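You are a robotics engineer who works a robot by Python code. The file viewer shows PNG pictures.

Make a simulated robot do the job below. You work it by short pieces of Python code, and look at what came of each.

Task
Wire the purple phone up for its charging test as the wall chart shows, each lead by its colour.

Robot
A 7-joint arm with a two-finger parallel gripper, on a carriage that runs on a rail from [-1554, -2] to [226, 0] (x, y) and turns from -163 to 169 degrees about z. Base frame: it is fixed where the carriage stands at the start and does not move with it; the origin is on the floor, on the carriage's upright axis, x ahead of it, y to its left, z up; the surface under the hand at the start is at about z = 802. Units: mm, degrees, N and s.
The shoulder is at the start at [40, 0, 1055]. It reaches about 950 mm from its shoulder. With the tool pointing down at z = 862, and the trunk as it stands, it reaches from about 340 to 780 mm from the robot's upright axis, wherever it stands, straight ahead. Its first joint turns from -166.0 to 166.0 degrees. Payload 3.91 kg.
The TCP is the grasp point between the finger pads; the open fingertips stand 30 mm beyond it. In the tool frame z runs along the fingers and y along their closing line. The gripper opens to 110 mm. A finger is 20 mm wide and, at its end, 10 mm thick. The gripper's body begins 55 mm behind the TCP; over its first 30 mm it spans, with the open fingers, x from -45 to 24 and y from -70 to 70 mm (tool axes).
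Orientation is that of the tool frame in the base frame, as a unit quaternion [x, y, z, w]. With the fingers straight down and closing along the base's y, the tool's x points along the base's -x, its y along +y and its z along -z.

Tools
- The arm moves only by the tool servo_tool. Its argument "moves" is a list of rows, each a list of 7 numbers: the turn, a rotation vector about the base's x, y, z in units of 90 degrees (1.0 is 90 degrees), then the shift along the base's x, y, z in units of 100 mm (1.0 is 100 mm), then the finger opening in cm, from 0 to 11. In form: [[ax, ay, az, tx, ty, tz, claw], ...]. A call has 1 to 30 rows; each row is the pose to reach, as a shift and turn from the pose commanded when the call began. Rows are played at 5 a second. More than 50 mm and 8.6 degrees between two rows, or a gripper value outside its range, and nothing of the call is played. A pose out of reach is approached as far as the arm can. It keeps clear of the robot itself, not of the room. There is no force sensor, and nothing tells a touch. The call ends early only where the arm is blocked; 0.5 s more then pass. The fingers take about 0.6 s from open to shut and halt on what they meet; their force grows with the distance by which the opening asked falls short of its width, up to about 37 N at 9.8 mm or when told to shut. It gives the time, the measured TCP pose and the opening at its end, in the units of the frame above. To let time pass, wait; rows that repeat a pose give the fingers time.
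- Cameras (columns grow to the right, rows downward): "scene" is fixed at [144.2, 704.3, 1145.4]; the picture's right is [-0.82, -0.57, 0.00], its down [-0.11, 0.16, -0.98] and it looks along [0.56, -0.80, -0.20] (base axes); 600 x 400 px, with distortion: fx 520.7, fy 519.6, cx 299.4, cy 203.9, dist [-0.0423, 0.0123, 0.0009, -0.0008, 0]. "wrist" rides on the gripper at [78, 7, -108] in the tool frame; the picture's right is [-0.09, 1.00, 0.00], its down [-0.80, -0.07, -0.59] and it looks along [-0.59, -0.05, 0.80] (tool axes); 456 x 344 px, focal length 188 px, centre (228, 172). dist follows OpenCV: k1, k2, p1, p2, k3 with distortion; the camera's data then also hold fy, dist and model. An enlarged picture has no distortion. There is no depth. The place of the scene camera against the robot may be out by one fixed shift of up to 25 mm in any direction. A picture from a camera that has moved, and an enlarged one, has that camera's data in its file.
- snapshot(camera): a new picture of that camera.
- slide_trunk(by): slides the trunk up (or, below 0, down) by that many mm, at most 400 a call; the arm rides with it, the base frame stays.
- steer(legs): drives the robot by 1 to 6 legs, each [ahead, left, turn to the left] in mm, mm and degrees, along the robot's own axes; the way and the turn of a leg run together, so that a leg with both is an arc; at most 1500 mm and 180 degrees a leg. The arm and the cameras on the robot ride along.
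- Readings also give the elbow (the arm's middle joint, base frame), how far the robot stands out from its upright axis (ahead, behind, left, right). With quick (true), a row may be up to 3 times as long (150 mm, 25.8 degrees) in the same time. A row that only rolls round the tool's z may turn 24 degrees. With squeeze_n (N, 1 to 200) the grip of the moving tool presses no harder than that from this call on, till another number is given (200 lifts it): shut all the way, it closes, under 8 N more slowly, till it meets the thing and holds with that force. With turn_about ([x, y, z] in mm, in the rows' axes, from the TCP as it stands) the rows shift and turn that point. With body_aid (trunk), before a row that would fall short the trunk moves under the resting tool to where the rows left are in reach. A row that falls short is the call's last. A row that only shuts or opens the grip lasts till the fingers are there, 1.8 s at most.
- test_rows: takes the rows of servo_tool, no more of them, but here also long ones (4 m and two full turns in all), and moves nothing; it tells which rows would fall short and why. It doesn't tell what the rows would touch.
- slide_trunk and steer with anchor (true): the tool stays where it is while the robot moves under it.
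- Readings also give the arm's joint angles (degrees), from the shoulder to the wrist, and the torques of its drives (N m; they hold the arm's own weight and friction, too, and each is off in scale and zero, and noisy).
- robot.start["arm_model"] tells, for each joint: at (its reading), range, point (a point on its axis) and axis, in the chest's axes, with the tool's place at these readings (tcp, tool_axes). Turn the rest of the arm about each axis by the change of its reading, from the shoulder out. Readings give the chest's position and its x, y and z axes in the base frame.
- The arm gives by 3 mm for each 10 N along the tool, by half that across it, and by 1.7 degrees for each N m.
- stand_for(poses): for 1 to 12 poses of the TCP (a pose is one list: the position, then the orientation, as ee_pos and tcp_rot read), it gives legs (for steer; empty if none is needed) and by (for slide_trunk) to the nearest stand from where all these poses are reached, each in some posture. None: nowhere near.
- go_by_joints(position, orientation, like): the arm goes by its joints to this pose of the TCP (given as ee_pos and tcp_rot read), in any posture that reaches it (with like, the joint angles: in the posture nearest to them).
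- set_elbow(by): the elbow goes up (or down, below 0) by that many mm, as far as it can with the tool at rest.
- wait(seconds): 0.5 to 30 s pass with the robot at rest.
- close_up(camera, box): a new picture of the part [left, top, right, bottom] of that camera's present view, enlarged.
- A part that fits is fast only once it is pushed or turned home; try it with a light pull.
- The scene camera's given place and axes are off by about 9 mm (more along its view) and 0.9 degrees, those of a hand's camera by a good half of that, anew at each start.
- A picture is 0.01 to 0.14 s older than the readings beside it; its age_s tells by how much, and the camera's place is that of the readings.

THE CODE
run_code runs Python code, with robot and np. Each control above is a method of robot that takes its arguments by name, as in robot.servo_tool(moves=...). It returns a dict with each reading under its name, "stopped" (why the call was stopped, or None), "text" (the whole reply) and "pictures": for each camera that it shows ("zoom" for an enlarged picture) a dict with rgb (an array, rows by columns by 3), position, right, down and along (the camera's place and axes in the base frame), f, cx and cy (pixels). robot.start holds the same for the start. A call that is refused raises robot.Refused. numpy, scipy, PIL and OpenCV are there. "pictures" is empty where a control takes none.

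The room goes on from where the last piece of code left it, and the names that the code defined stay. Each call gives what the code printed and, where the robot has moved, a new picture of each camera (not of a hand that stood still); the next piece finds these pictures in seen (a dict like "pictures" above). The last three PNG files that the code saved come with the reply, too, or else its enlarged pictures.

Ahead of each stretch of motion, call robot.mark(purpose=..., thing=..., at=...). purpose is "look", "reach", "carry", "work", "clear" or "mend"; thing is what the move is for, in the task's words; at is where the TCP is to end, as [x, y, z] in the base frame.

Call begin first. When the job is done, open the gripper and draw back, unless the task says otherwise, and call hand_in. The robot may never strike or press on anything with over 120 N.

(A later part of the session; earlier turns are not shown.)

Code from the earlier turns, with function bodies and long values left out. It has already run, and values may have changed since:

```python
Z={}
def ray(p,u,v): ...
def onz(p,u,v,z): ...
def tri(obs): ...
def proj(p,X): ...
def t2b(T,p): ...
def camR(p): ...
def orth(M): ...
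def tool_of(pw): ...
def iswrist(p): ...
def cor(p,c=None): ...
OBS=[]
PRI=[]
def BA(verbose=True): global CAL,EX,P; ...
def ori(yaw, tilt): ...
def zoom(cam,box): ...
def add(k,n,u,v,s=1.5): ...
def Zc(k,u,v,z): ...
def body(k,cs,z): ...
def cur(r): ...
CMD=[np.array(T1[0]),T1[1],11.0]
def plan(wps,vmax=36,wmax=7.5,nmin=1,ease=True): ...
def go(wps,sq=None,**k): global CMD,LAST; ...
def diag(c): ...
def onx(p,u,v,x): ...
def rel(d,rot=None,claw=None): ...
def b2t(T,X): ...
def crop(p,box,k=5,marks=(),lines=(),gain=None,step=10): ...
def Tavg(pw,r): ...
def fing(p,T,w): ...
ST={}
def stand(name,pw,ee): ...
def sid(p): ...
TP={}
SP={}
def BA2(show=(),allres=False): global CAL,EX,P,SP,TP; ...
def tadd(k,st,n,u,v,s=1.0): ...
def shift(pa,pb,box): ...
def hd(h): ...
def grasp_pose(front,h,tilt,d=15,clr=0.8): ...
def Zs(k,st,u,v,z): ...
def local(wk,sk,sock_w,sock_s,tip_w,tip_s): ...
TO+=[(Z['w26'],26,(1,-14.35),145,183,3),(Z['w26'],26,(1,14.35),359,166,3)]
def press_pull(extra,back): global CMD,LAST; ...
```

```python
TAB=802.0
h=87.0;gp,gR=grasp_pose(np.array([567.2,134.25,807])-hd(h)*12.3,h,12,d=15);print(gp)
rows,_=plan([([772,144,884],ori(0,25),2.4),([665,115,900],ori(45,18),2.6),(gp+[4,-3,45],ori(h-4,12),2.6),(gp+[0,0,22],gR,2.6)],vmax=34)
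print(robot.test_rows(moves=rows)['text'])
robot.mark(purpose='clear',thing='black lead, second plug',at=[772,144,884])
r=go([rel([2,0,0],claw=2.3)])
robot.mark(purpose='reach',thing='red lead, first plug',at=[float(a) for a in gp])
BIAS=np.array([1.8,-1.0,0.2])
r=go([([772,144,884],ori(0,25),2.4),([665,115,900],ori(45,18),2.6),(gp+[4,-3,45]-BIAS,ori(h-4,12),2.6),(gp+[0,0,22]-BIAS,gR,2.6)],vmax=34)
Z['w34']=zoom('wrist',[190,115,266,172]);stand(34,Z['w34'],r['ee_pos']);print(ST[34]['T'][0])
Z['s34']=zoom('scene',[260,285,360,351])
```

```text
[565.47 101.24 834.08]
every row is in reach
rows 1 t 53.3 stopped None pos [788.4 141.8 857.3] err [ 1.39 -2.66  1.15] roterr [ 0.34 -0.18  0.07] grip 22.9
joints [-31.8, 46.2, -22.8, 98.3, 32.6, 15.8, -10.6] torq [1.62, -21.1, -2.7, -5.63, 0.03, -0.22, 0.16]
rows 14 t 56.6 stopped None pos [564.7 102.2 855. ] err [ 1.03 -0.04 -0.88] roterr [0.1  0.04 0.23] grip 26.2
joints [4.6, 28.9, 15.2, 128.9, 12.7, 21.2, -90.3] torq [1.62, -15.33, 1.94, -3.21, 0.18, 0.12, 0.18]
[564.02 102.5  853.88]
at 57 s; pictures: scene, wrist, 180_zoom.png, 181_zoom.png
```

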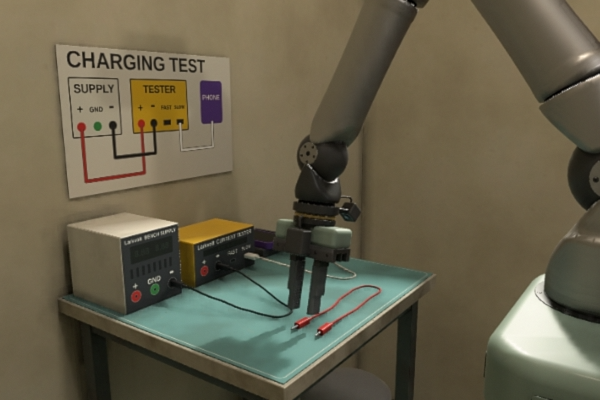

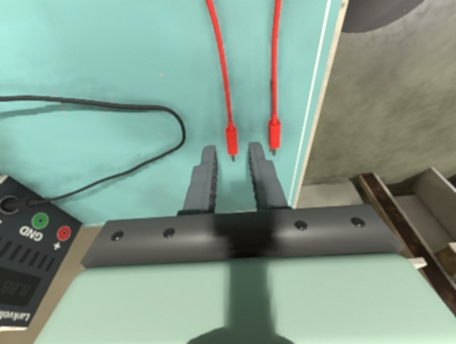

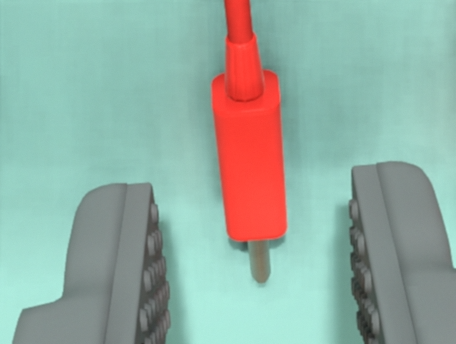

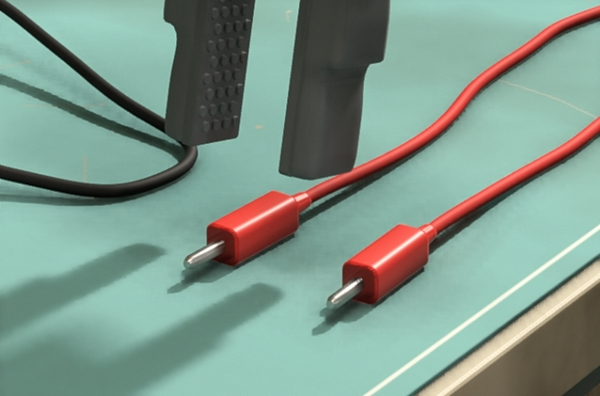

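```python
OBS[:]=[o for o in OBS if o[1] not in('r1tip','r1back','r2back')]
PRI[0]=lambda P:[(P['sup+'][2]-P['sup-'][2])/0.2,(P['tes+'][2]-P['slow'][2])/0.5,(P['supBL'][2]-P['tesBL'][2])/1,(P['r2tip'][2]-P['b2tip'][2])/0.7]
add('w34','r1s',260.5,273,1.5);add('s34','r1s',190.5,260.5,1)
PRI.append(lambda P:[(P['r1s'][2]-P['sp5'][2]-5)/0.3])
TO+=[(Z['w34'],34,(1,-13.6),151,182.5,3),(Z['w34'],34,(1,13.6),352,167,3),(Z['s34'],34,(-1,13.6),280,172,2),(Z['s34'],34,(1,-13.6),238,136,2)]
BA2(show=['r1s','sp5','tes+'])
a=P['r1s'];b=Zs('w34',34,240.5,38,a[2]);h=np.degrees(np.arctan2(*(a-b)[1::-1]));print(a,b,h)
TAB=a[2]-5
gp,gR=grasp_pose(a-hd(h)*12.3,h,12,d=15);print(gp,gp-SP[34][0],np.degrees((gR*SP[34][1].inv()).as_rotvec()))
```

```text
cal [-4.08 -3.89 -1.73 -0.06  0.02  0.15 -2.19  3.21 -4.72 -0.3  -0.55  0.17] ex [ 9.44 29.67] cost 43.4
r1s [566.57 134.96 806.91] [0.39 0.52 0.58] [0.3, 0.4]
sp5 [719.95 247.16 801.82] [0.35 0.41 0.55] [0.5, 0.3, 1.1, 0.3, 0.3]
tes+ [815.87  66.76 828.33] [0.61 0.55 0.68] [0.3, 0.0, 0.4, 0.1]
fing [1.0, 1.6, 1.4, 1.4, 0.2, 0.6, 0.7, 0.8, 0.8, 0.7, 0.5, 0.7, 0.6, 0.4, 0.6, 0.6, 0.8, 0.2, 0.5, 0.4, 0.1, 0.6, 0.7, 0.4, 0.2, 0.9, 0.8]
last stand [564.53 102.11 854.96] [ 0.16 -0.24  0.52 -0.   -0.02 -0.  ] [ 9.26 -9.57 86.78]
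[566.57 134.96 806.91] [563.95  88.69 806.91] 86.75285734081805
[564.7  101.95 833.99] [  0.17  -0.16 -20.97] [-0.08 -0.1  -0.39]
at 57 s; pictures: none, as the robot has not moved
```

```python
r=go([rel([0.1,-0.1,-21.0],rot=[0,0,-0.3],claw=2.2)],vmax=9)
r=go([rel([0,0,0],claw=0)])
Z['w35']=zoom('wrist',[196,135,272,192]);stand(35,Z['w35'],r['ee_pos']);print(ST[35]['T'][0])
Z['s35']=zoom('scene',[260,285,360,351])
crop(Z['s35'],(165,195,335,290),5).save('a.png')
crop(Z['w35'],(155,165,315,305),5).save('c.png')
```

```text
rows 3 t 57.6 stopped None pos [565.  100.7 834.9] err [ 1.23 -1.44  0.02] roterr [ 0.11  0.1  -0.03] grip 22.1
joints [4.7, 32.2, 15.2, 128.8, 12.5, 18.0, -90.5] torq [1.98, -16.21, 1.93, -3.12, 0.06, 0.15, 0.15]
rows 1 t 58.2 stopped None pos [563.2 101.  834.6] err [-0.57 -1.14 -0.28] roterr [ 0.11  0.1  -0.03] grip 8.6
joints [4.7, 32.0, 15.2, 128.8, 12.4, 18.1, -90.4] torq [1.93, -14.94, 1.82, -3.44, 0.07, 0.1, 0.12]
[563.73 101.91 834.6 ]
at 58 s; pictures: scene, wrist, a.png, c.png
```

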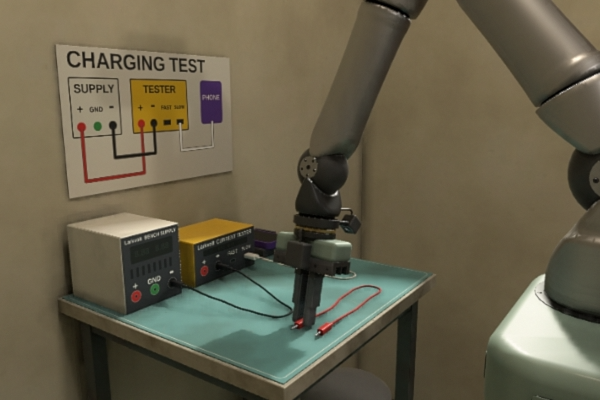

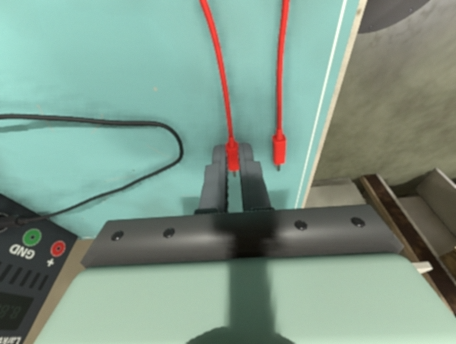

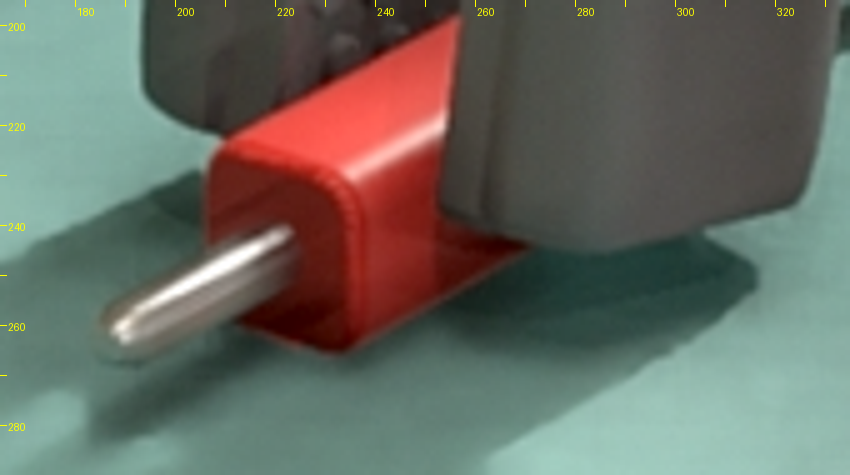

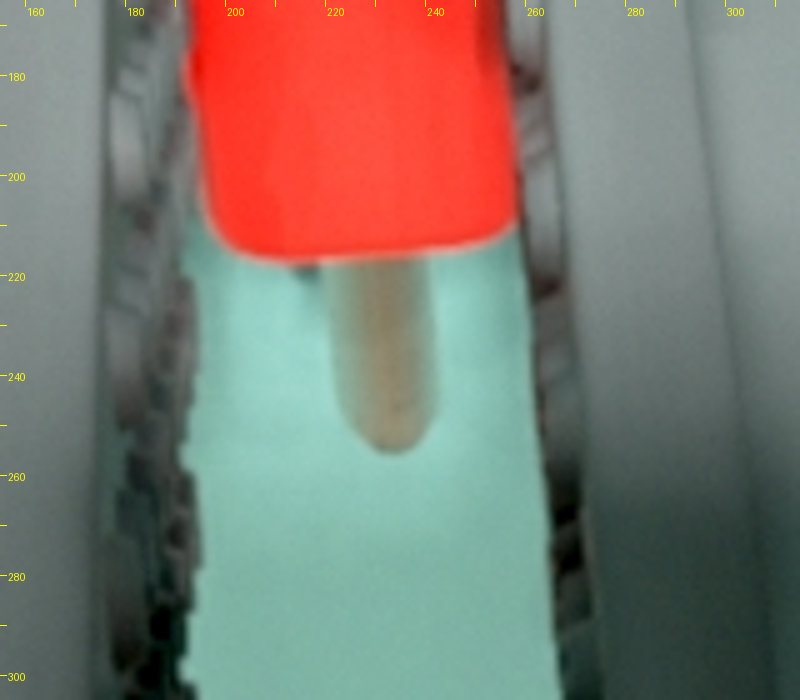

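```python
tadd('w35',35,'R1',232.8,245.3);tadd('s35',35,'R1',191,260.3);tadd('s35',35,(-1,5.1),253,237,2)
BA2(show=['R1','tes+'])
tip=TP['R1'];Rg=ori(0,12)
tgt=P['tes+']-Rg.apply(tip);print(tgt)
BIAS=np.array([1.3,-0.5,0.0])
robot.mark(purpose='carry',thing='red lead, first plug',at=[float(a) for a in tgt])
r=go([([570,99,868],ori(82,12),0),([655,78,892],ori(40,12),0),([745,tgt[1]+1,tgt[2]+8],ori(2,12),0),(tgt+[-7.5,0,0]-BIAS,Rg,0)],vmax=26)
Z['w36']=zoom('wrist',[196,135,272,192]);stand(36,Z['w36'],r['ee_pos']);print(ST[36]['T'][0])
Z['s36']=zoom('scene',[170,240,270,306])
crop(Z['s36'],(165,140,335,235),5).save('a.png')
crop(Z['w36'],(155,195,315,335),5).save('c.png')
```

```text
cal [-4.14 -3.89 -1.8  -0.07  0.03  0.15 -1.69  3.31 -5.62 -0.3  -0.58  0.18] ex [ 9.45 29.65] cost 45.3
tes+ [815.95  66.79 828.28] [0.61 0.55 0.68] [0.3, 0.0, 0.4, 0.1]
tool R1 [-27.03   0.02  34.42] [0.35 0.19 0.62] [0.4, 0.7]
fing [1.1, 1.7, 1.5, 1.5, 0.4, 0.8, 0.6, 0.8, 0.9, 0.7, 0.6, 0.6, 0.6, 0.4, 0.6, 0.5, 0.8, 0.3, 0.5, 0.4, 0.1, 0.6, 0.7, 0.4, 0.2, 0.9, 0.7, 0.3]
last stand [564.05 101.62 834.98] [ 0.58  0.16  0.38  0.02 -0.02 -0.02] [ 9.25 -9.69 86.33]
[782.36  66.78 856.33]
rows 15 t 61.7 stopped None pos [773.5  67.1 856.6] err [-0.06 -0.18  0.27] roterr [-0.04  0.07  0.34] grip 8.6
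joints [-20.7, 45.5, -19.4, 94.9, 23.6, 31.3, -11.2] torq [1.95, -21.81, -1.71, -5.39, 0.14, -0.11, 0.12]
[774.04  67.04 857.37]
at 62 s; pictures: scene, wrist, a.png, c.png
```

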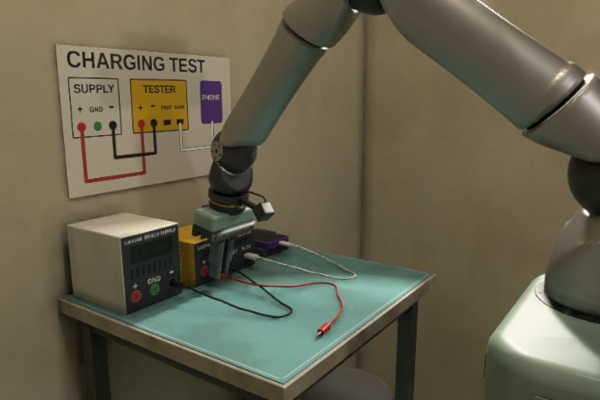

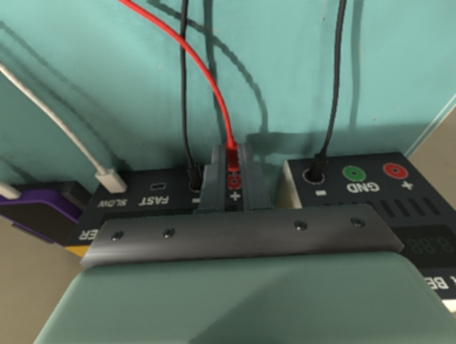

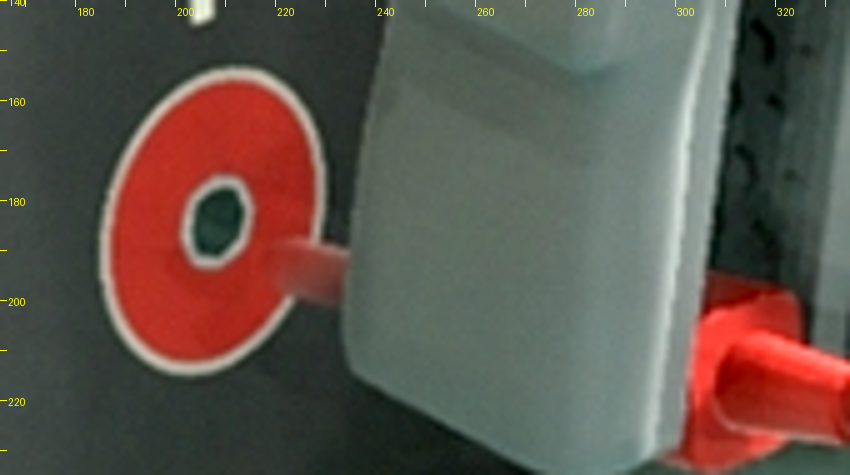

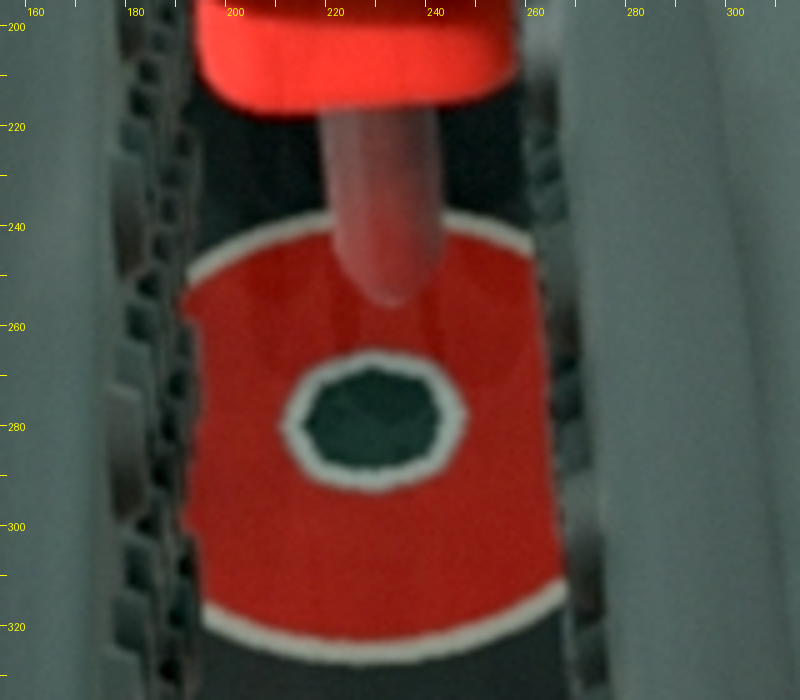

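```python
d=local('w36','s36',(229.7,279.1),(208.4,184.2),(232.7,245.6),(224.5,193))
add('w36','tes+',229.7,279.1,0.7);add('s36','tes+',208.4,184.2,0.5)
tadd('w36',36,'R1',232.7,245.6,0.7);tadd('s36',36,'R1',224.5,193,0.9)
BA2(show=['R1','tes+'])
d2=P['tes+']-t2b(SP[36],TP['R1']);print(d2)
d=(d+d2)/2
assert abs(d[1])<2 and abs(d[2])<2 and 6<d[0]<11
robot.mark(purpose='work',thing='red lead into tester +',at=[794,66.3,857.3])
r=go([rel([d[0]-3.5,d[1],d[2]+0.35]),rel([d[0]+2.7,d[1],d[2]+0.35])],vmax=3,ease=False)
Z['w37']=zoom('wrist',[196,135,272,192]);print(tool_of(Z['w37'])[0])
Z['s37']=zoom('scene',[170,240,270,306])
crop(Z['s37'],(165,140,335,235),5).save('a.png')
crop(Z['w37'],(155,175,315,315),5).save('c.png')
```

```text
local [ 7.6  -0.87  0.97] [0.5, 0.5] [0.7, 0.7]
cal [-4.12 -3.94 -1.81 -0.08  0.03  0.15 -1.8   3.7  -5.4  -0.27 -0.56  0.21] ex [ 9.46 29.68] cost 48.7
tes+ [815.51  66.51 828.56] [0.42 0.34 0.56] [0.7, 0.2, 0.5, 0.4, 0.2, 0.3]
tool R1 [-27.24   0.04  34.75] [0.3  0.14 0.59] [0.2, 0.9, 0.3, 1.5]
fing [1.1, 1.7, 1.5, 1.5, 0.4, 0.9, 0.7, 0.9, 0.9, 0.6, 0.6, 0.7, 0.5, 0.5, 0.6, 0.6, 0.8, 0.2, 0.5, 0.4, 0.1, 0.6, 0.7, 0.4, 0.2, 0.9, 0.7, 0.3]
last stand [773.76  67.27 856.27] [-0.01  0.2  -0.71  0.01  0.02  0.01] [ -0.07 -12.09   0.31]
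[ 7.84 -0.93  0.56]
rows 4 t 62.7 stopped None pos [784.2  66.4 858.6] err [0.23 0.03 1.15] roterr [0.08 0.41 0.35] grip 8.6
joints [-20.2, 46.6, -19.5, 92.3, 23.3, 33.0, -11.0] torq [2.46, -22.36, -2.68, -6.87, 0.05, -0.67, 0.15]
[782.81  65.66 858.29]
at 63 s; pictures: scene, wrist, a.png, c.png
```

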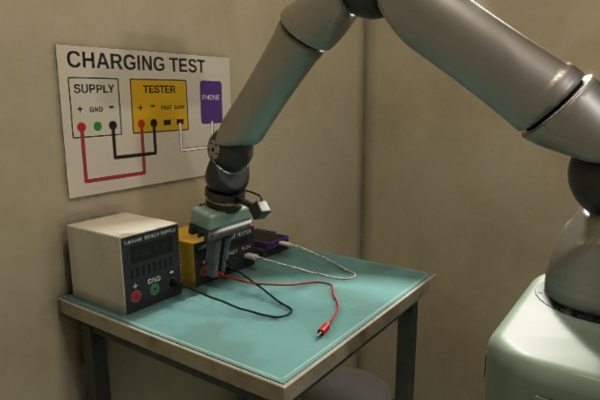

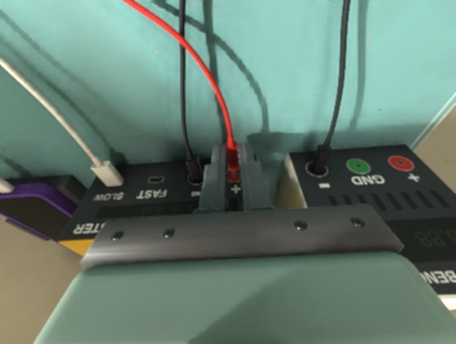

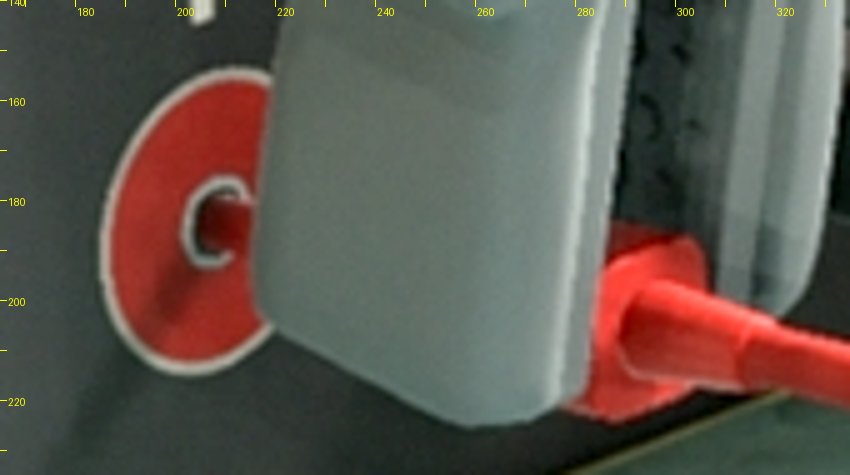

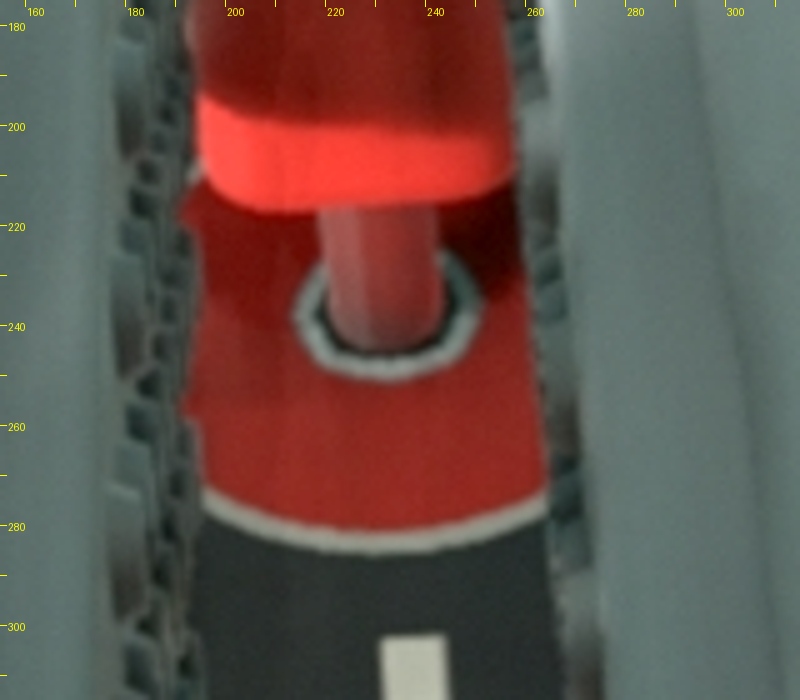

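```python
r=go([rel([18,0,0])],vmax=3.5,ease=False)
Z['w38']=zoom('wrist',[196,135,272,192]);print(tool_of(Z['w38'])[0])
Z['s38']=zoom('scene',[170,240,270,306])
print('tester',shift(Z['s37'],Z['s38'],(130,90,175,260)))
crop(Z['s38'],(145,140,315,235),5).save('a.png')
crop(Z['w38'],(155,175,315,315),5).save('c.png')
```

```text
rows 6 t 64.3 stopped None pos [795.5  65.  857.1] err [-6.47 -1.37 -0.35] roterr [0.19 1.33 0.37] grip 8.6
joints [-20.4, 48.7, -20.7, 88.4, 24.2, 36.5, -11.1] torq [4.2, -25.04, -4.54, -14.49, 0.45, -4.99, 0.1]
[794.69  65.01 858.84]
tester (array([ 0.02, -1.03], dtype=float32), 0.98)
at 64 s; pictures: scene, wrist, a.png, c.png
```

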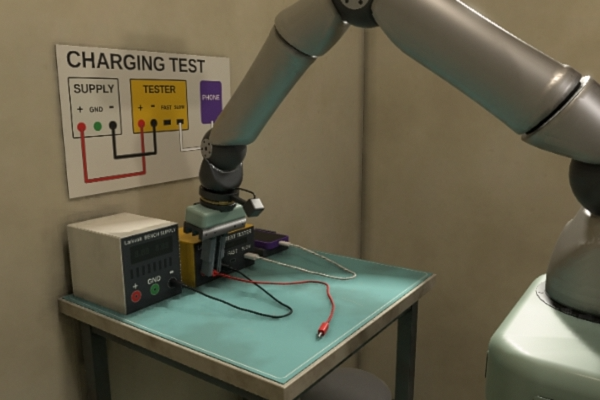

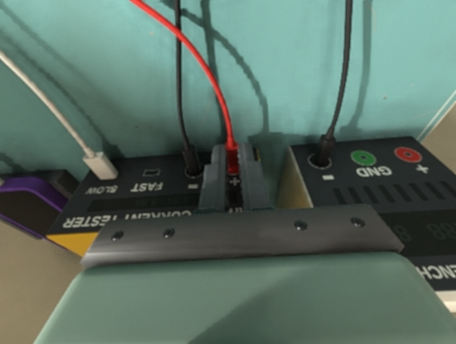

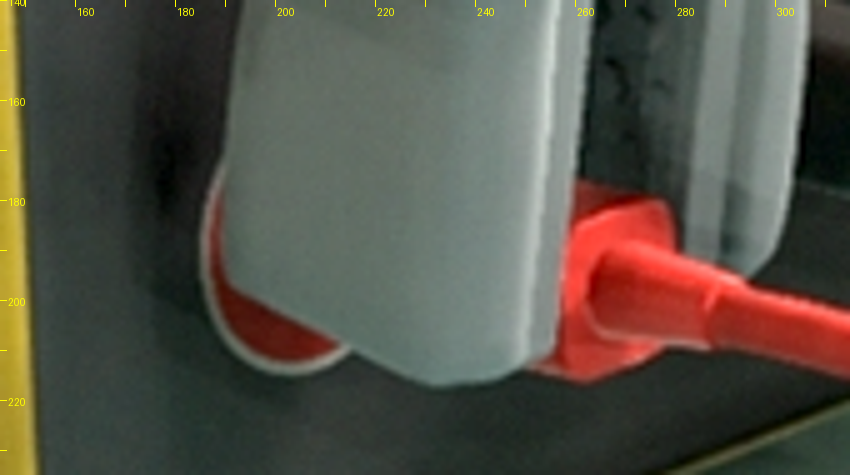

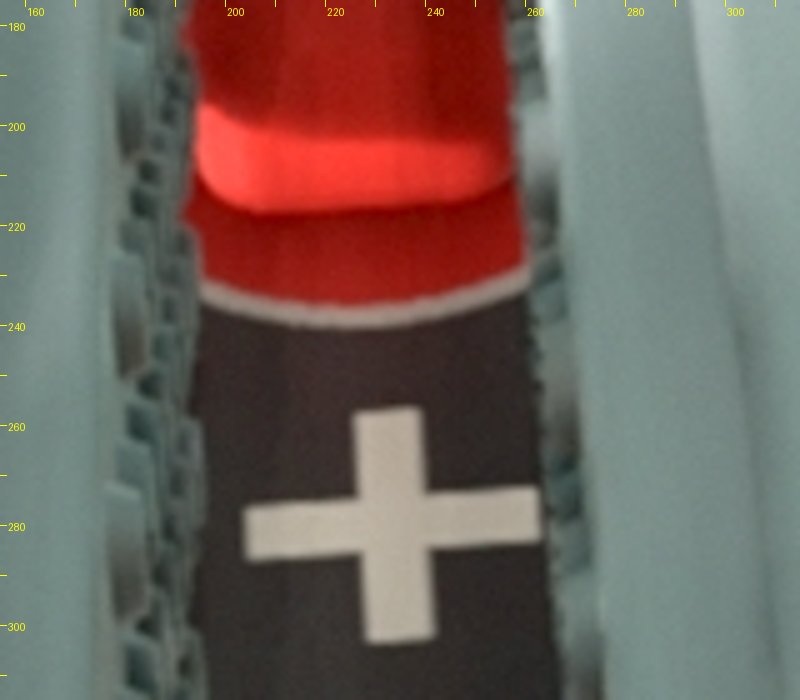

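```python
r=go([rel([-9.6,0,0])],vmax=4,ease=False)
Z['w39']=zoom('wrist',[196,135,272,192])
Z['s39']=zoom('scene',[170,240,270,306])
print('plug',shift(Z['s38'],Z['s39'],(250,172,290,218)),'ring',shift(Z['w38'],Z['w39'],(198,226,255,306)))
Z['sR2']=zoom('scene',[270,290,370,356])
crop(Z['w39'],(155,175,315,315),5).save('c.png')
crop(Z['sR2'],(250,150,400,310),5).save('a.png')
```

```text
rows 3 t 65.3 stopped None pos [795.   66.6 857.1] err [ 2.63  0.23 -0.35] roterr [0.08 0.18 0.35] grip 8.6
joints [-20.5, 47.9, -20.4, 90.2, 24.5, 34.1, -11.6] torq [1.96, -24.48, -3.07, -5.97, -0.05, 0.07, 0.12]
plug (array([0.11, 2.21], dtype=float32), 0.98) ring (array([0.14, 1.99], dtype=float32), 0.99)
at 65 s; pictures: scene, wrist, c.png, a.png
```

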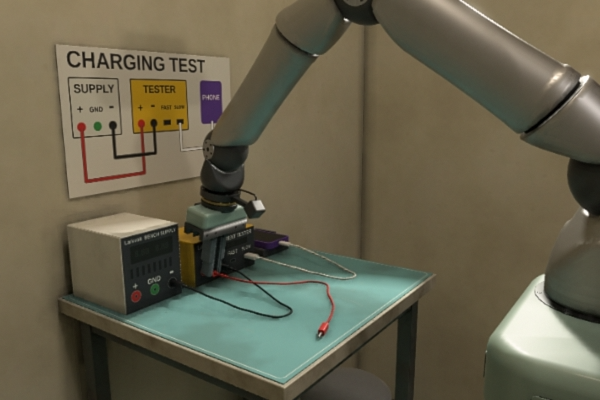

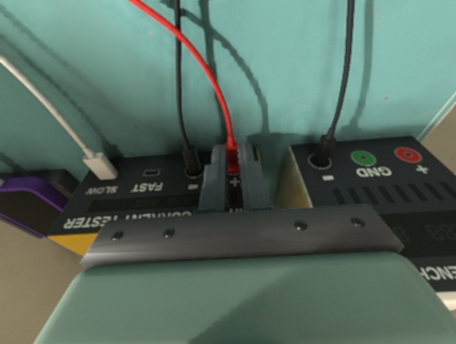

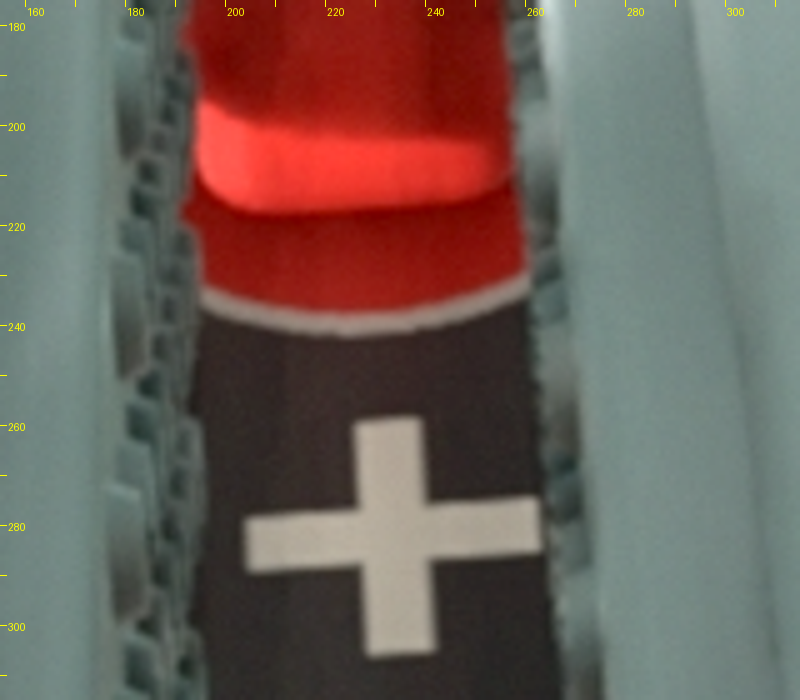

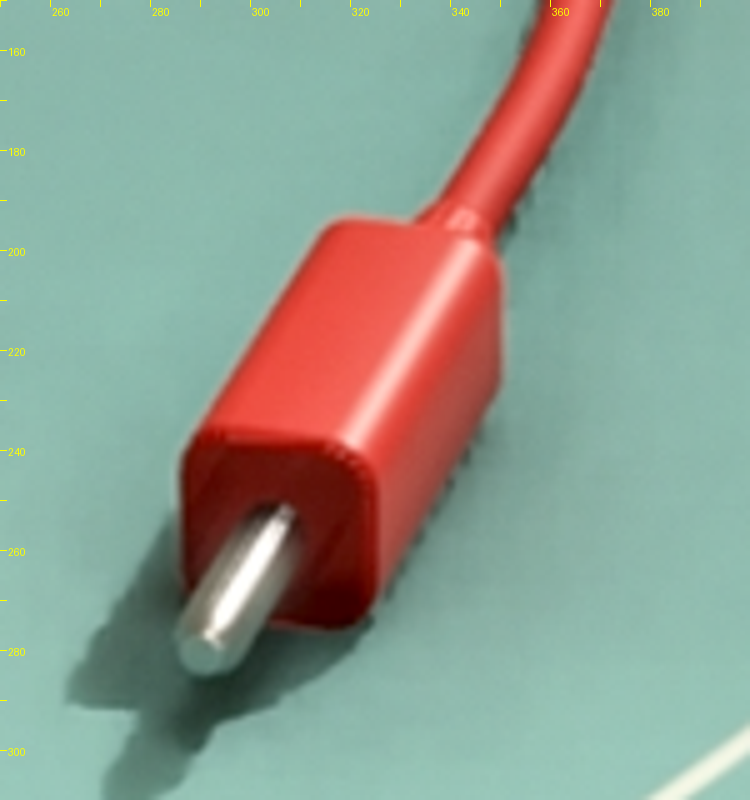

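```python
r=go([rel([-1.7,0,0])],vmax=2,ease=False)
Z['w40']=zoom('wrist',[196,135,272,192])
Z['s40']=zoom('scene',[170,240,270,306])
print('plug',shift(Z['s38'],Z['s40'],(250,172,290,218)),'ring',shift(Z['w38'],Z['w40'],(198,226,255,306)))
a=Zc('sR2',292.5,277.5,806.9);b=Zc('sR2',342,198,806.9);h=np.degrees(np.arctan2(*(a-b)[1::-1]));print(a,b,h,np.linalg.norm(a-b))
gp,gR=grasp_pose(a-hd(h)*12.3,h,25,d=14);print(gp)
BIAS=np.array([0.8,-0.3,-0.3])
wp=[([781,66,888],ori(0,12),2.4),([660,85,905],ori(52,18),2.6),(gp+[10,-5,48]-BIAS,ori(h-5,25),2.6),(gp+[0,0,22]-BIAS,gR,2.6)]
rows,_=plan(wp+[(gp,gR,2.6)],vmax=34)
print(len(rows),robot.test_rows(moves=rows)['text'])
crop(Z['w40'],(155,175,315,315),5).save('c.png')
```

```text
rows 1 t 65.7 stopped None pos [794.8  66.6 857. ] err [ 4.13  0.23 -0.45] roterr [-0.05 -0.17  0.46] grip 8.6
joints [-20.5, 47.7, -20.4, 90.4, 24.5, 33.7, -11.6] torq [1.73, -23.93, -2.71, -4.5, -0.14, 0.88, 0.13]
plug (array([0.19, 2.7 ], dtype=float32), 0.97) ring (array([0.18, 2.37], dtype=float32), 0.99)
[519.24 133.93 806.9 ] [533.38  89.43 806.9 ] 107.62990386807098 46.69218974087815
[531.01  96.9  833.83]
18 every row is in reach
at 66 s; pictures: scene, wrist, c.png
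```

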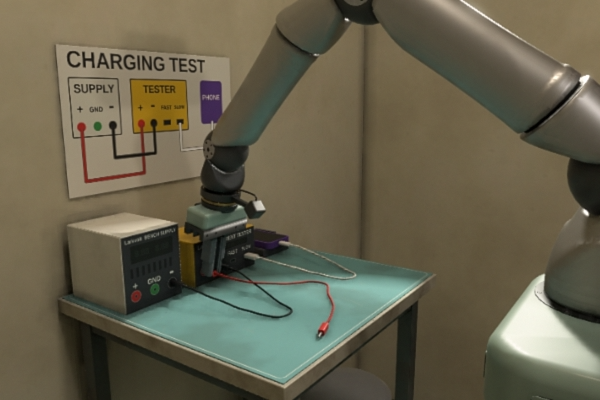

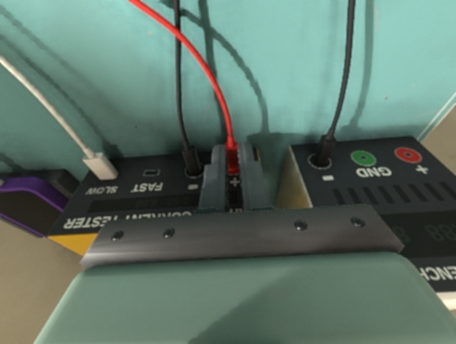

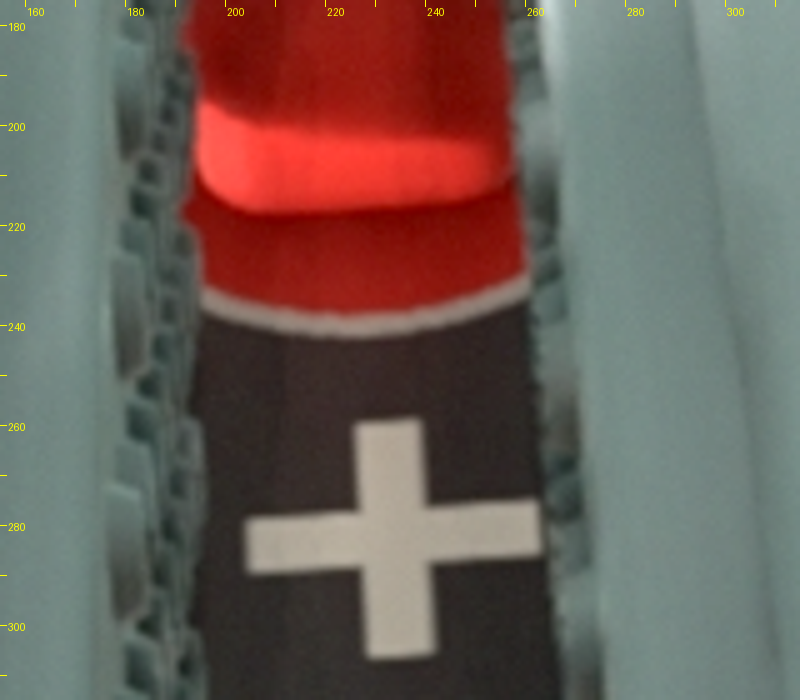

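```python
robot.mark(purpose='clear',thing='red lead, first plug',at=[781,66,888])
r=go([rel([2,0,0],claw=2.1)])
robot.mark(purpose='reach',thing='red lead, second plug',at=[float(x) for x in gp])
r=go(wp,vmax=34)
Z['w41']=zoom('wrist',[190,115,266,172]);stand(41,Z['w41'],r['ee_pos']);print(ST[41]['T'][0])
Z['s41']=zoom('scene',[270,290,370,356])
```

```text
rows 1 t 66.5 stopped None pos [792.4  65.6 857.3] err [-0.27 -0.77 -0.15] roterr [ 0.02 -0.17 -0.23] grip 20.9
joints [-20.6, 47.6, -20.6, 90.6, 24.6, 33.7, -11.2] torq [1.31, -22.01, -2.38, -5.83, 0.02, 0.01, 0.17]
rows 18 t 70.6 stopped None pos [530.6  96.4 856.9] err [ 0.39 -0.8   0.77] roterr [0.02 0.16 0.07] grip 24.7
joints [24.3, 33.3, 30.0, 130.5, 17.6, 28.0, -121.4] torq [2.06, -14.97, 3.26, -2.84, 0.27, 0.33, 0.12]
[529.97  96.05 856.33]
at 71 s; pictures: scene, wrist, 212_zoom.png, 213_zoom.png
```

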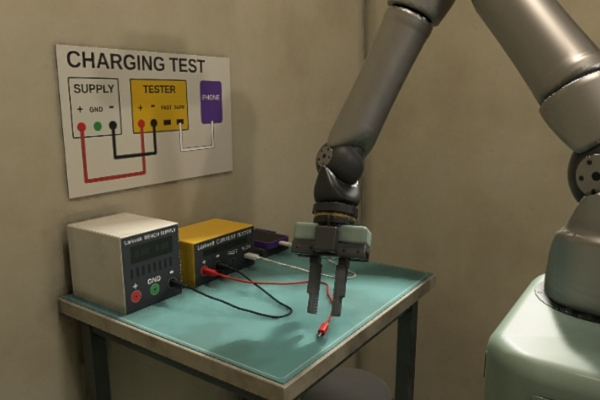

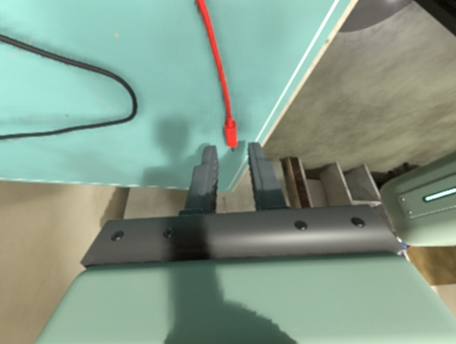

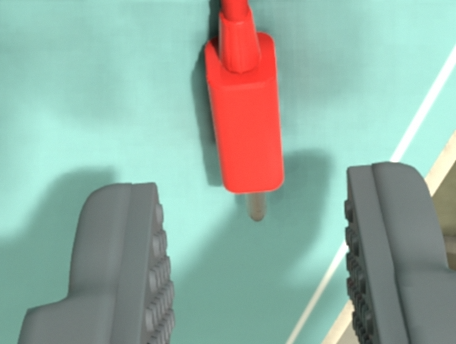

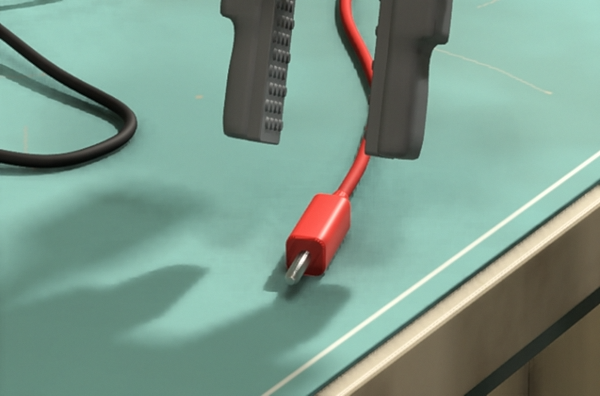

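```python
add('w41','r2s',256.5,212,1.5);add('s41','r2s',292.5,277.5,1)
PRI.append(lambda P:[(P['r2s'][2]-P['sp5'][2]-5)/0.3])
TO+=[(Z['w41'],41,(1,-12.85),155.5,182.5,3),(Z['w41'],41,(1,12.85),347,167.5,3)]
BA2(show=['r2s','sup+'])
a=P['r2s'];b=Zs('w41',41,235.5,17,a[2]);h=np.degrees(np.arctan2(*(a-b)[1::-1]));print(a,b,h)
TAB=a[2]-5
gp,gR=grasp_pose(a-hd(h)*12.3,h,25,d=14);d=gp-SP[41][0];dr=np.degrees((gR*SP[41][1].inv()).as_rotvec());print(gp,d,dr)
assert np.linalg.norm(d[:2])<4 and -24.5<d[2]<-20 and np.linalg.norm(dr)<3
r=go([rel(d+[0,0,0.2],rot=dr,claw=2.1)],vmax=9)
r=go([rel([0,0,0],claw=0)])
Z['w42']=zoom('wrist',[196,125,272,182]);stand(42,Z['w42'],r['ee_pos']);print(ST[42]['T'][0])
Z['s42']=zoom('scene',[270,290,370,356])
crop(Z['s42'],(240,170,400,310),5).save('a.png')
crop(Z['w42'],(155,185,315,325),5).save('c.png')
```

```text
cal [-4.13 -3.96 -1.83 -0.09  0.03  0.15 -1.52  3.72 -5.65 -0.27 -0.58  0.22] ex [ 9.47 29.65] cost 49.7
r2s [518.89 134.15 806.95] [0.42 0.62 0.54] [0.4, 0.5]
sup+ [815.3  219.54 828.83] [0.68 0.5  0.56] [0.4, 0.3, 0.6, 0.3]
fing [1.1, 1.7, 1.5, 1.6, 0.5, 1.0, 0.6, 1.0, 1.0, 0.6, 0.6, 0.7, 0.5, 0.4, 0.6, 0.5, 0.8, 0.2, 0.6, 0.4, 0.1, 0.6, 0.7, 0.4, 0.2, 1.0, 0.7, 0.3, 0.7, 0.4]
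last stand [530.62  96.27 856.55] [ 0.33  0.05 -0.06 -0.   -0.02 -0.02] [ 23.74 -17.16 105.71]
[518.89 134.15 806.95] [533.04  90.22 806.95] 107.8471640677399
[530.8   97.17 833.87] [  0.18   0.9  -22.68] [-0.17 -0.19  0.13]
rows 3 t 71.7 stopped None pos [532.   95.5 834.3] err [ 1.61 -2.6   0.65] roterr [ 0.05  0.18 -0.18] grip 20.7
joints [23.3, 36.8, 29.0, 130.2, 16.6, 24.7, -121.5] torq [1.6, -15.64, 3.23, -2.28, 0.21, 0.43, 0.17]
rows 1 t 72.3 stopped None pos [532.   95.4 834.4] err [ 1.61 -2.7   0.75] roterr [ 0.05  0.18 -0.18] grip 8.9
joints [23.3, 36.8, 29.0, 130.2, 16.6, 24.7, -121.5] torq [1.73, -15.0, 3.51, -2.36, 0.22, 0.33, 0.13]
[530.39  97.19 833.98]
at 72 s; pictures: scene, wrist, a.png, c.png
```

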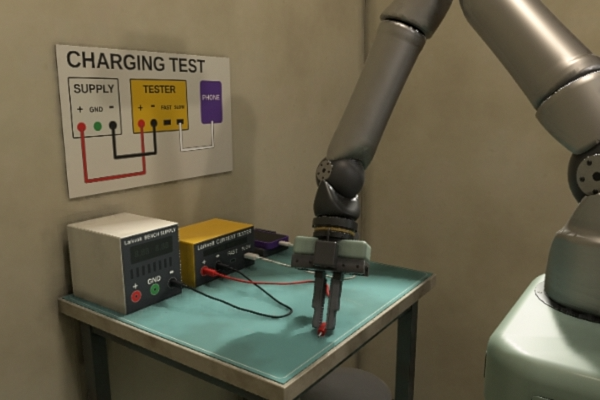

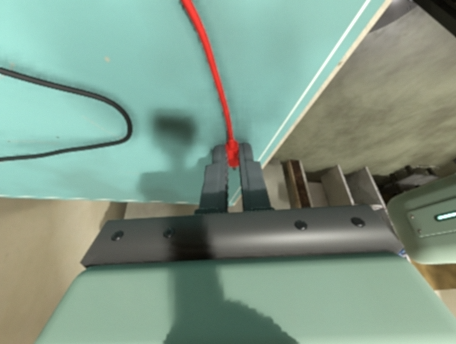

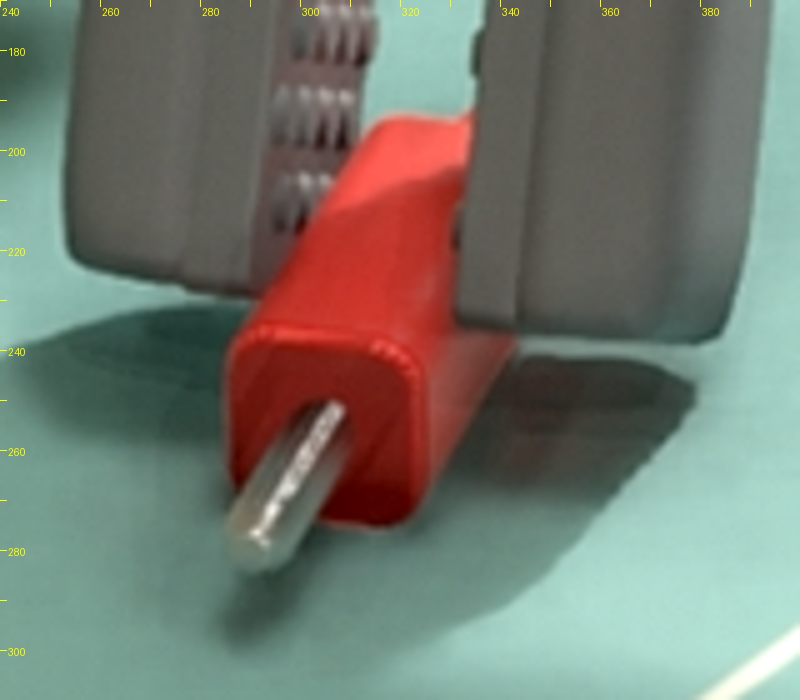

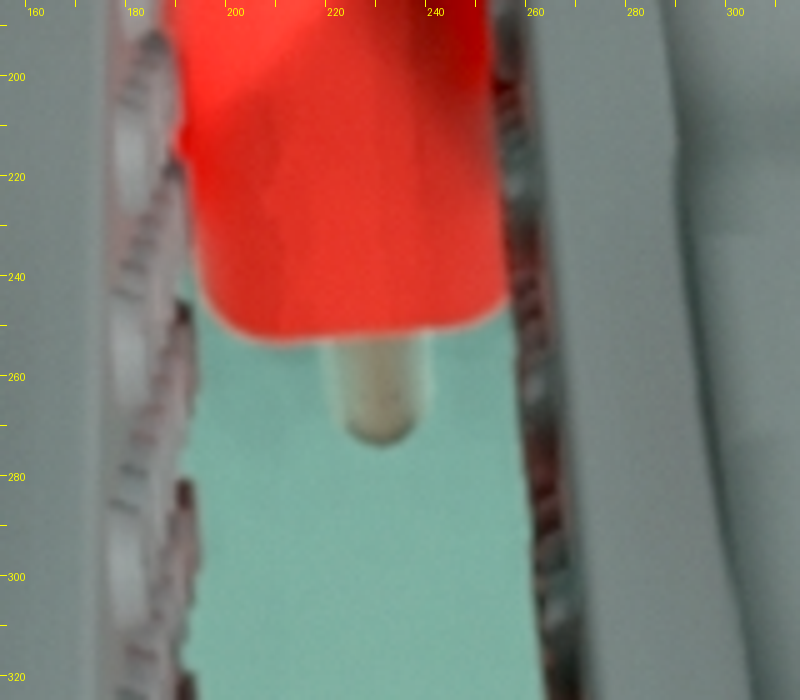

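```python
tadd('w42',42,'R2',230.8,264);tadd('s42',42,'R2',292.5,277.3);tadd('s42',42,(-1,5.2),331,235,2)
BA2(show=['R2','sup+'])
tip=TP['R2'];Rg=ori(0,25)
tgt=P['sup+']-Rg.apply(tip);print(tgt)
BIAS=np.array([0.3,-0.5,0.8])
wp=[([535,99,868],ori(102,25),0),([625,165,895],ori(52,25),0),([735,tgt[1]-2,tgt[2]+10],ori(3,25),0),(tgt+[-7.5,0,0]-BIAS,Rg,0)]
rows,_=plan(wp,vmax=26);t=robot.test_rows(moves=rows)['text'];print(len(rows),t)
assert 'every row' in t
robot.mark(purpose='carry',thing='red lead, second plug',at=[float(a) for a in tgt])
r=go(wp,vmax=26)
Z['w43']=zoom('wrist',[196,125,272,182]);stand(43,Z['w43'],r['ee_pos']);print(ST[43]['T'][0])
Z['s43']=zoom('scene',[105,265,205,331])
crop(Z['s43'],(140,140,310,235),5).save('a.png')
crop(Z['w43'],(155,200,315,340),5).save('c.png')
```

```text
cal [-4.13 -3.94 -1.78 -0.08  0.03  0.14 -1.3   3.4  -5.35 -0.28 -0.59  0.2 ] ex [ 9.46 29.68] cost 50.8
sup+ [815.16 219.49 828.87] [0.67 0.49 0.56] [0.4, 0.3, 0.6, 0.4]
tool R2 [-23.51   0.18  40.85] [0.4  0.18 0.66] [0.1, 0.1]
fing [1.1, 1.7, 1.5, 1.5, 0.5, 0.9, 0.5, 0.9, 0.9, 0.5, 0.6, 0.6, 0.4, 0.5, 0.6, 0.5, 0.8, 0.1, 0.6, 0.4, 0.1, 0.6, 0.7, 0.4, 0.2, 1.0, 0.8, 0.1, 0.7, 0.4, 1.0]
last stand [531.32  96.54 833.89] [ 0.12  0.25 -0.3   0.   -0.01 -0.01] [ 23.36 -17.05 105.7 ]
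[776.59 219.31 855.96]
18 every row is in reach
rows 18 t 76.3 stopped None pos [769.8 219.2 855. ] err [ 1.01 -0.61 -0.16] roterr [0.2  0.04 0.16] grip 8.9
joints [-49.3, 51.3, -36.9, 96.4, 48.0, 21.7, -12.8] torq [2.12, -21.82, -4.55, -4.81, 0.14, -0.34, 0.12]
[769.75 219.43 856.15]
at 76 s; pictures: scene, wrist, a.png, c.png
```

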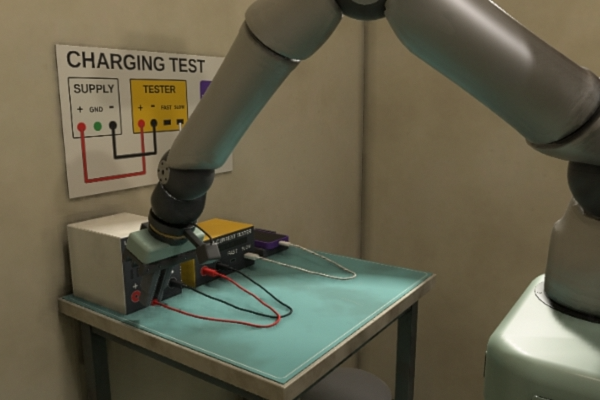

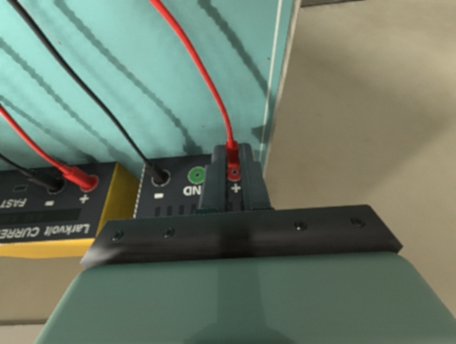

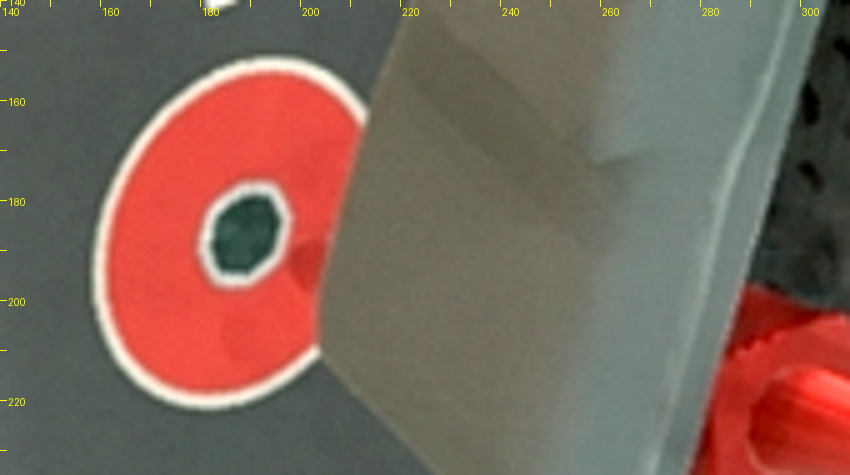

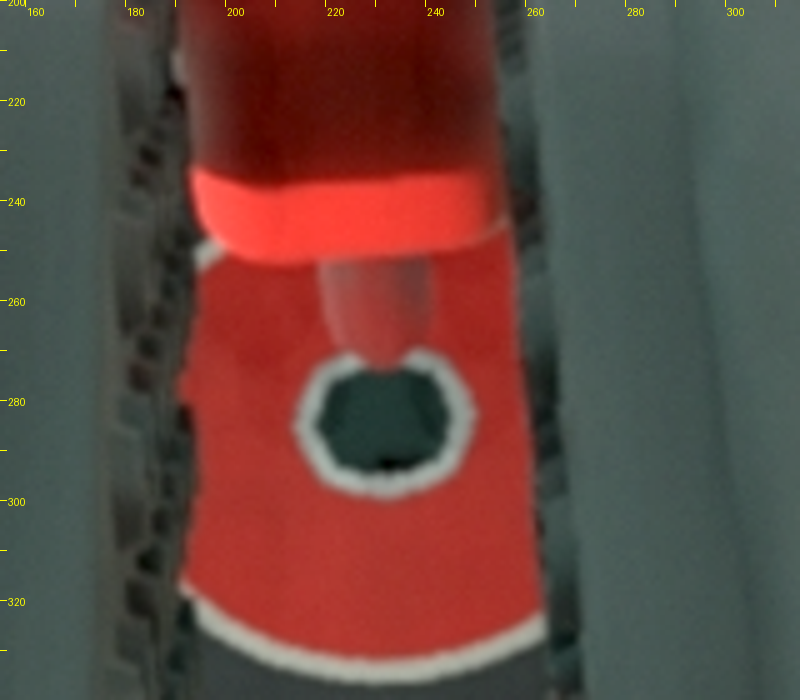

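```python
d=local('w43','s43',(231.9,283.8),(188.8,186.8),(230.6,263.3),(204,193.8))
add('w43','sup+',231.9,283.8,0.7);add('s43','sup+',188.8,186.8,0.5)
tadd('w43',43,'R2',230.6,263.3,0.7);tadd('s43',43,'R2',204,193.8,1.0)
BA2(show=['R2','sup+'])
d2=P['sup+']-t2b(SP[43],TP['R2']);print(d2)
d=(d+d2)/2
assert abs(d[1])<2 and abs(d[2])<2 and 4<d[0]<11
robot.mark(purpose='work',thing='red lead into supply +',at=[788.5,219.5,856])
r=go([rel([d[0]-3.5,d[1],d[2]+0.3]),rel([d[0]+2.7,d[1],d[2]+0.3])],vmax=3,ease=False)
Z['w44']=zoom('wrist',[196,125,272,182]);print(tool_of(Z['w44'])[0])
Z['s44']=zoom('scene',[105,265,205,331])
crop(Z['s44'],(140,140,310,235),5).save('a.png')
crop(Z['w44'],(155,200,315,340),5).save('c.png')
```

```text
local [ 6.49 -0.12  0.4 ] [0.1, 0.1] [0.2, 0.2]
cal [-4.13 -3.99 -1.75 -0.08  0.03  0.14 -1.24  3.55 -5.08 -0.28 -0.59  0.2 ] ex [ 9.46 29.73] cost 51.7
sup+ [815.12 219.55 828.78] [0.46 0.3  0.51] [0.4, 0.3, 0.7, 0.3, 0.4, 0.3]
tool R2 [-23.47   0.18  41.01] [0.33 0.13 0.59] [0.6, 0.2, 0.2, 0.7]
fing [1.1, 1.6, 1.5, 1.6, 0.5, 0.9, 0.5, 1.0, 1.0, 0.4, 0.6, 0.7, 0.4, 0.5, 0.6, 0.6, 0.8, 0.1, 0.6, 0.4, 0.1, 0.6, 0.7, 0.4, 0.2, 1.1, 0.8, 0.1, 0.7, 0.4, 1.1]
last stand [769.97 219.47 855.72] [ 0.19  0.16  0.14  0.01 -0.02  0.01] [  0.19 -25.06  -0.14]
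[ 6.53 -0.14  0.26]
rows 4 t 77.5 stopped None pos [777.6 218.  855.5] err [-0.4  -1.69 -0.29] roterr [0.2  0.18 0.16] grip 8.9
joints [-48.7, 52.1, -37.1, 94.7, 47.6, 22.8, -12.4] torq [2.74, -22.54, -6.26, -6.18, 0.0, -0.86, 0.21]
[777.5  218.83 855.91]
at 78 s; pictures: scene, wrist, a.png, c.png
```

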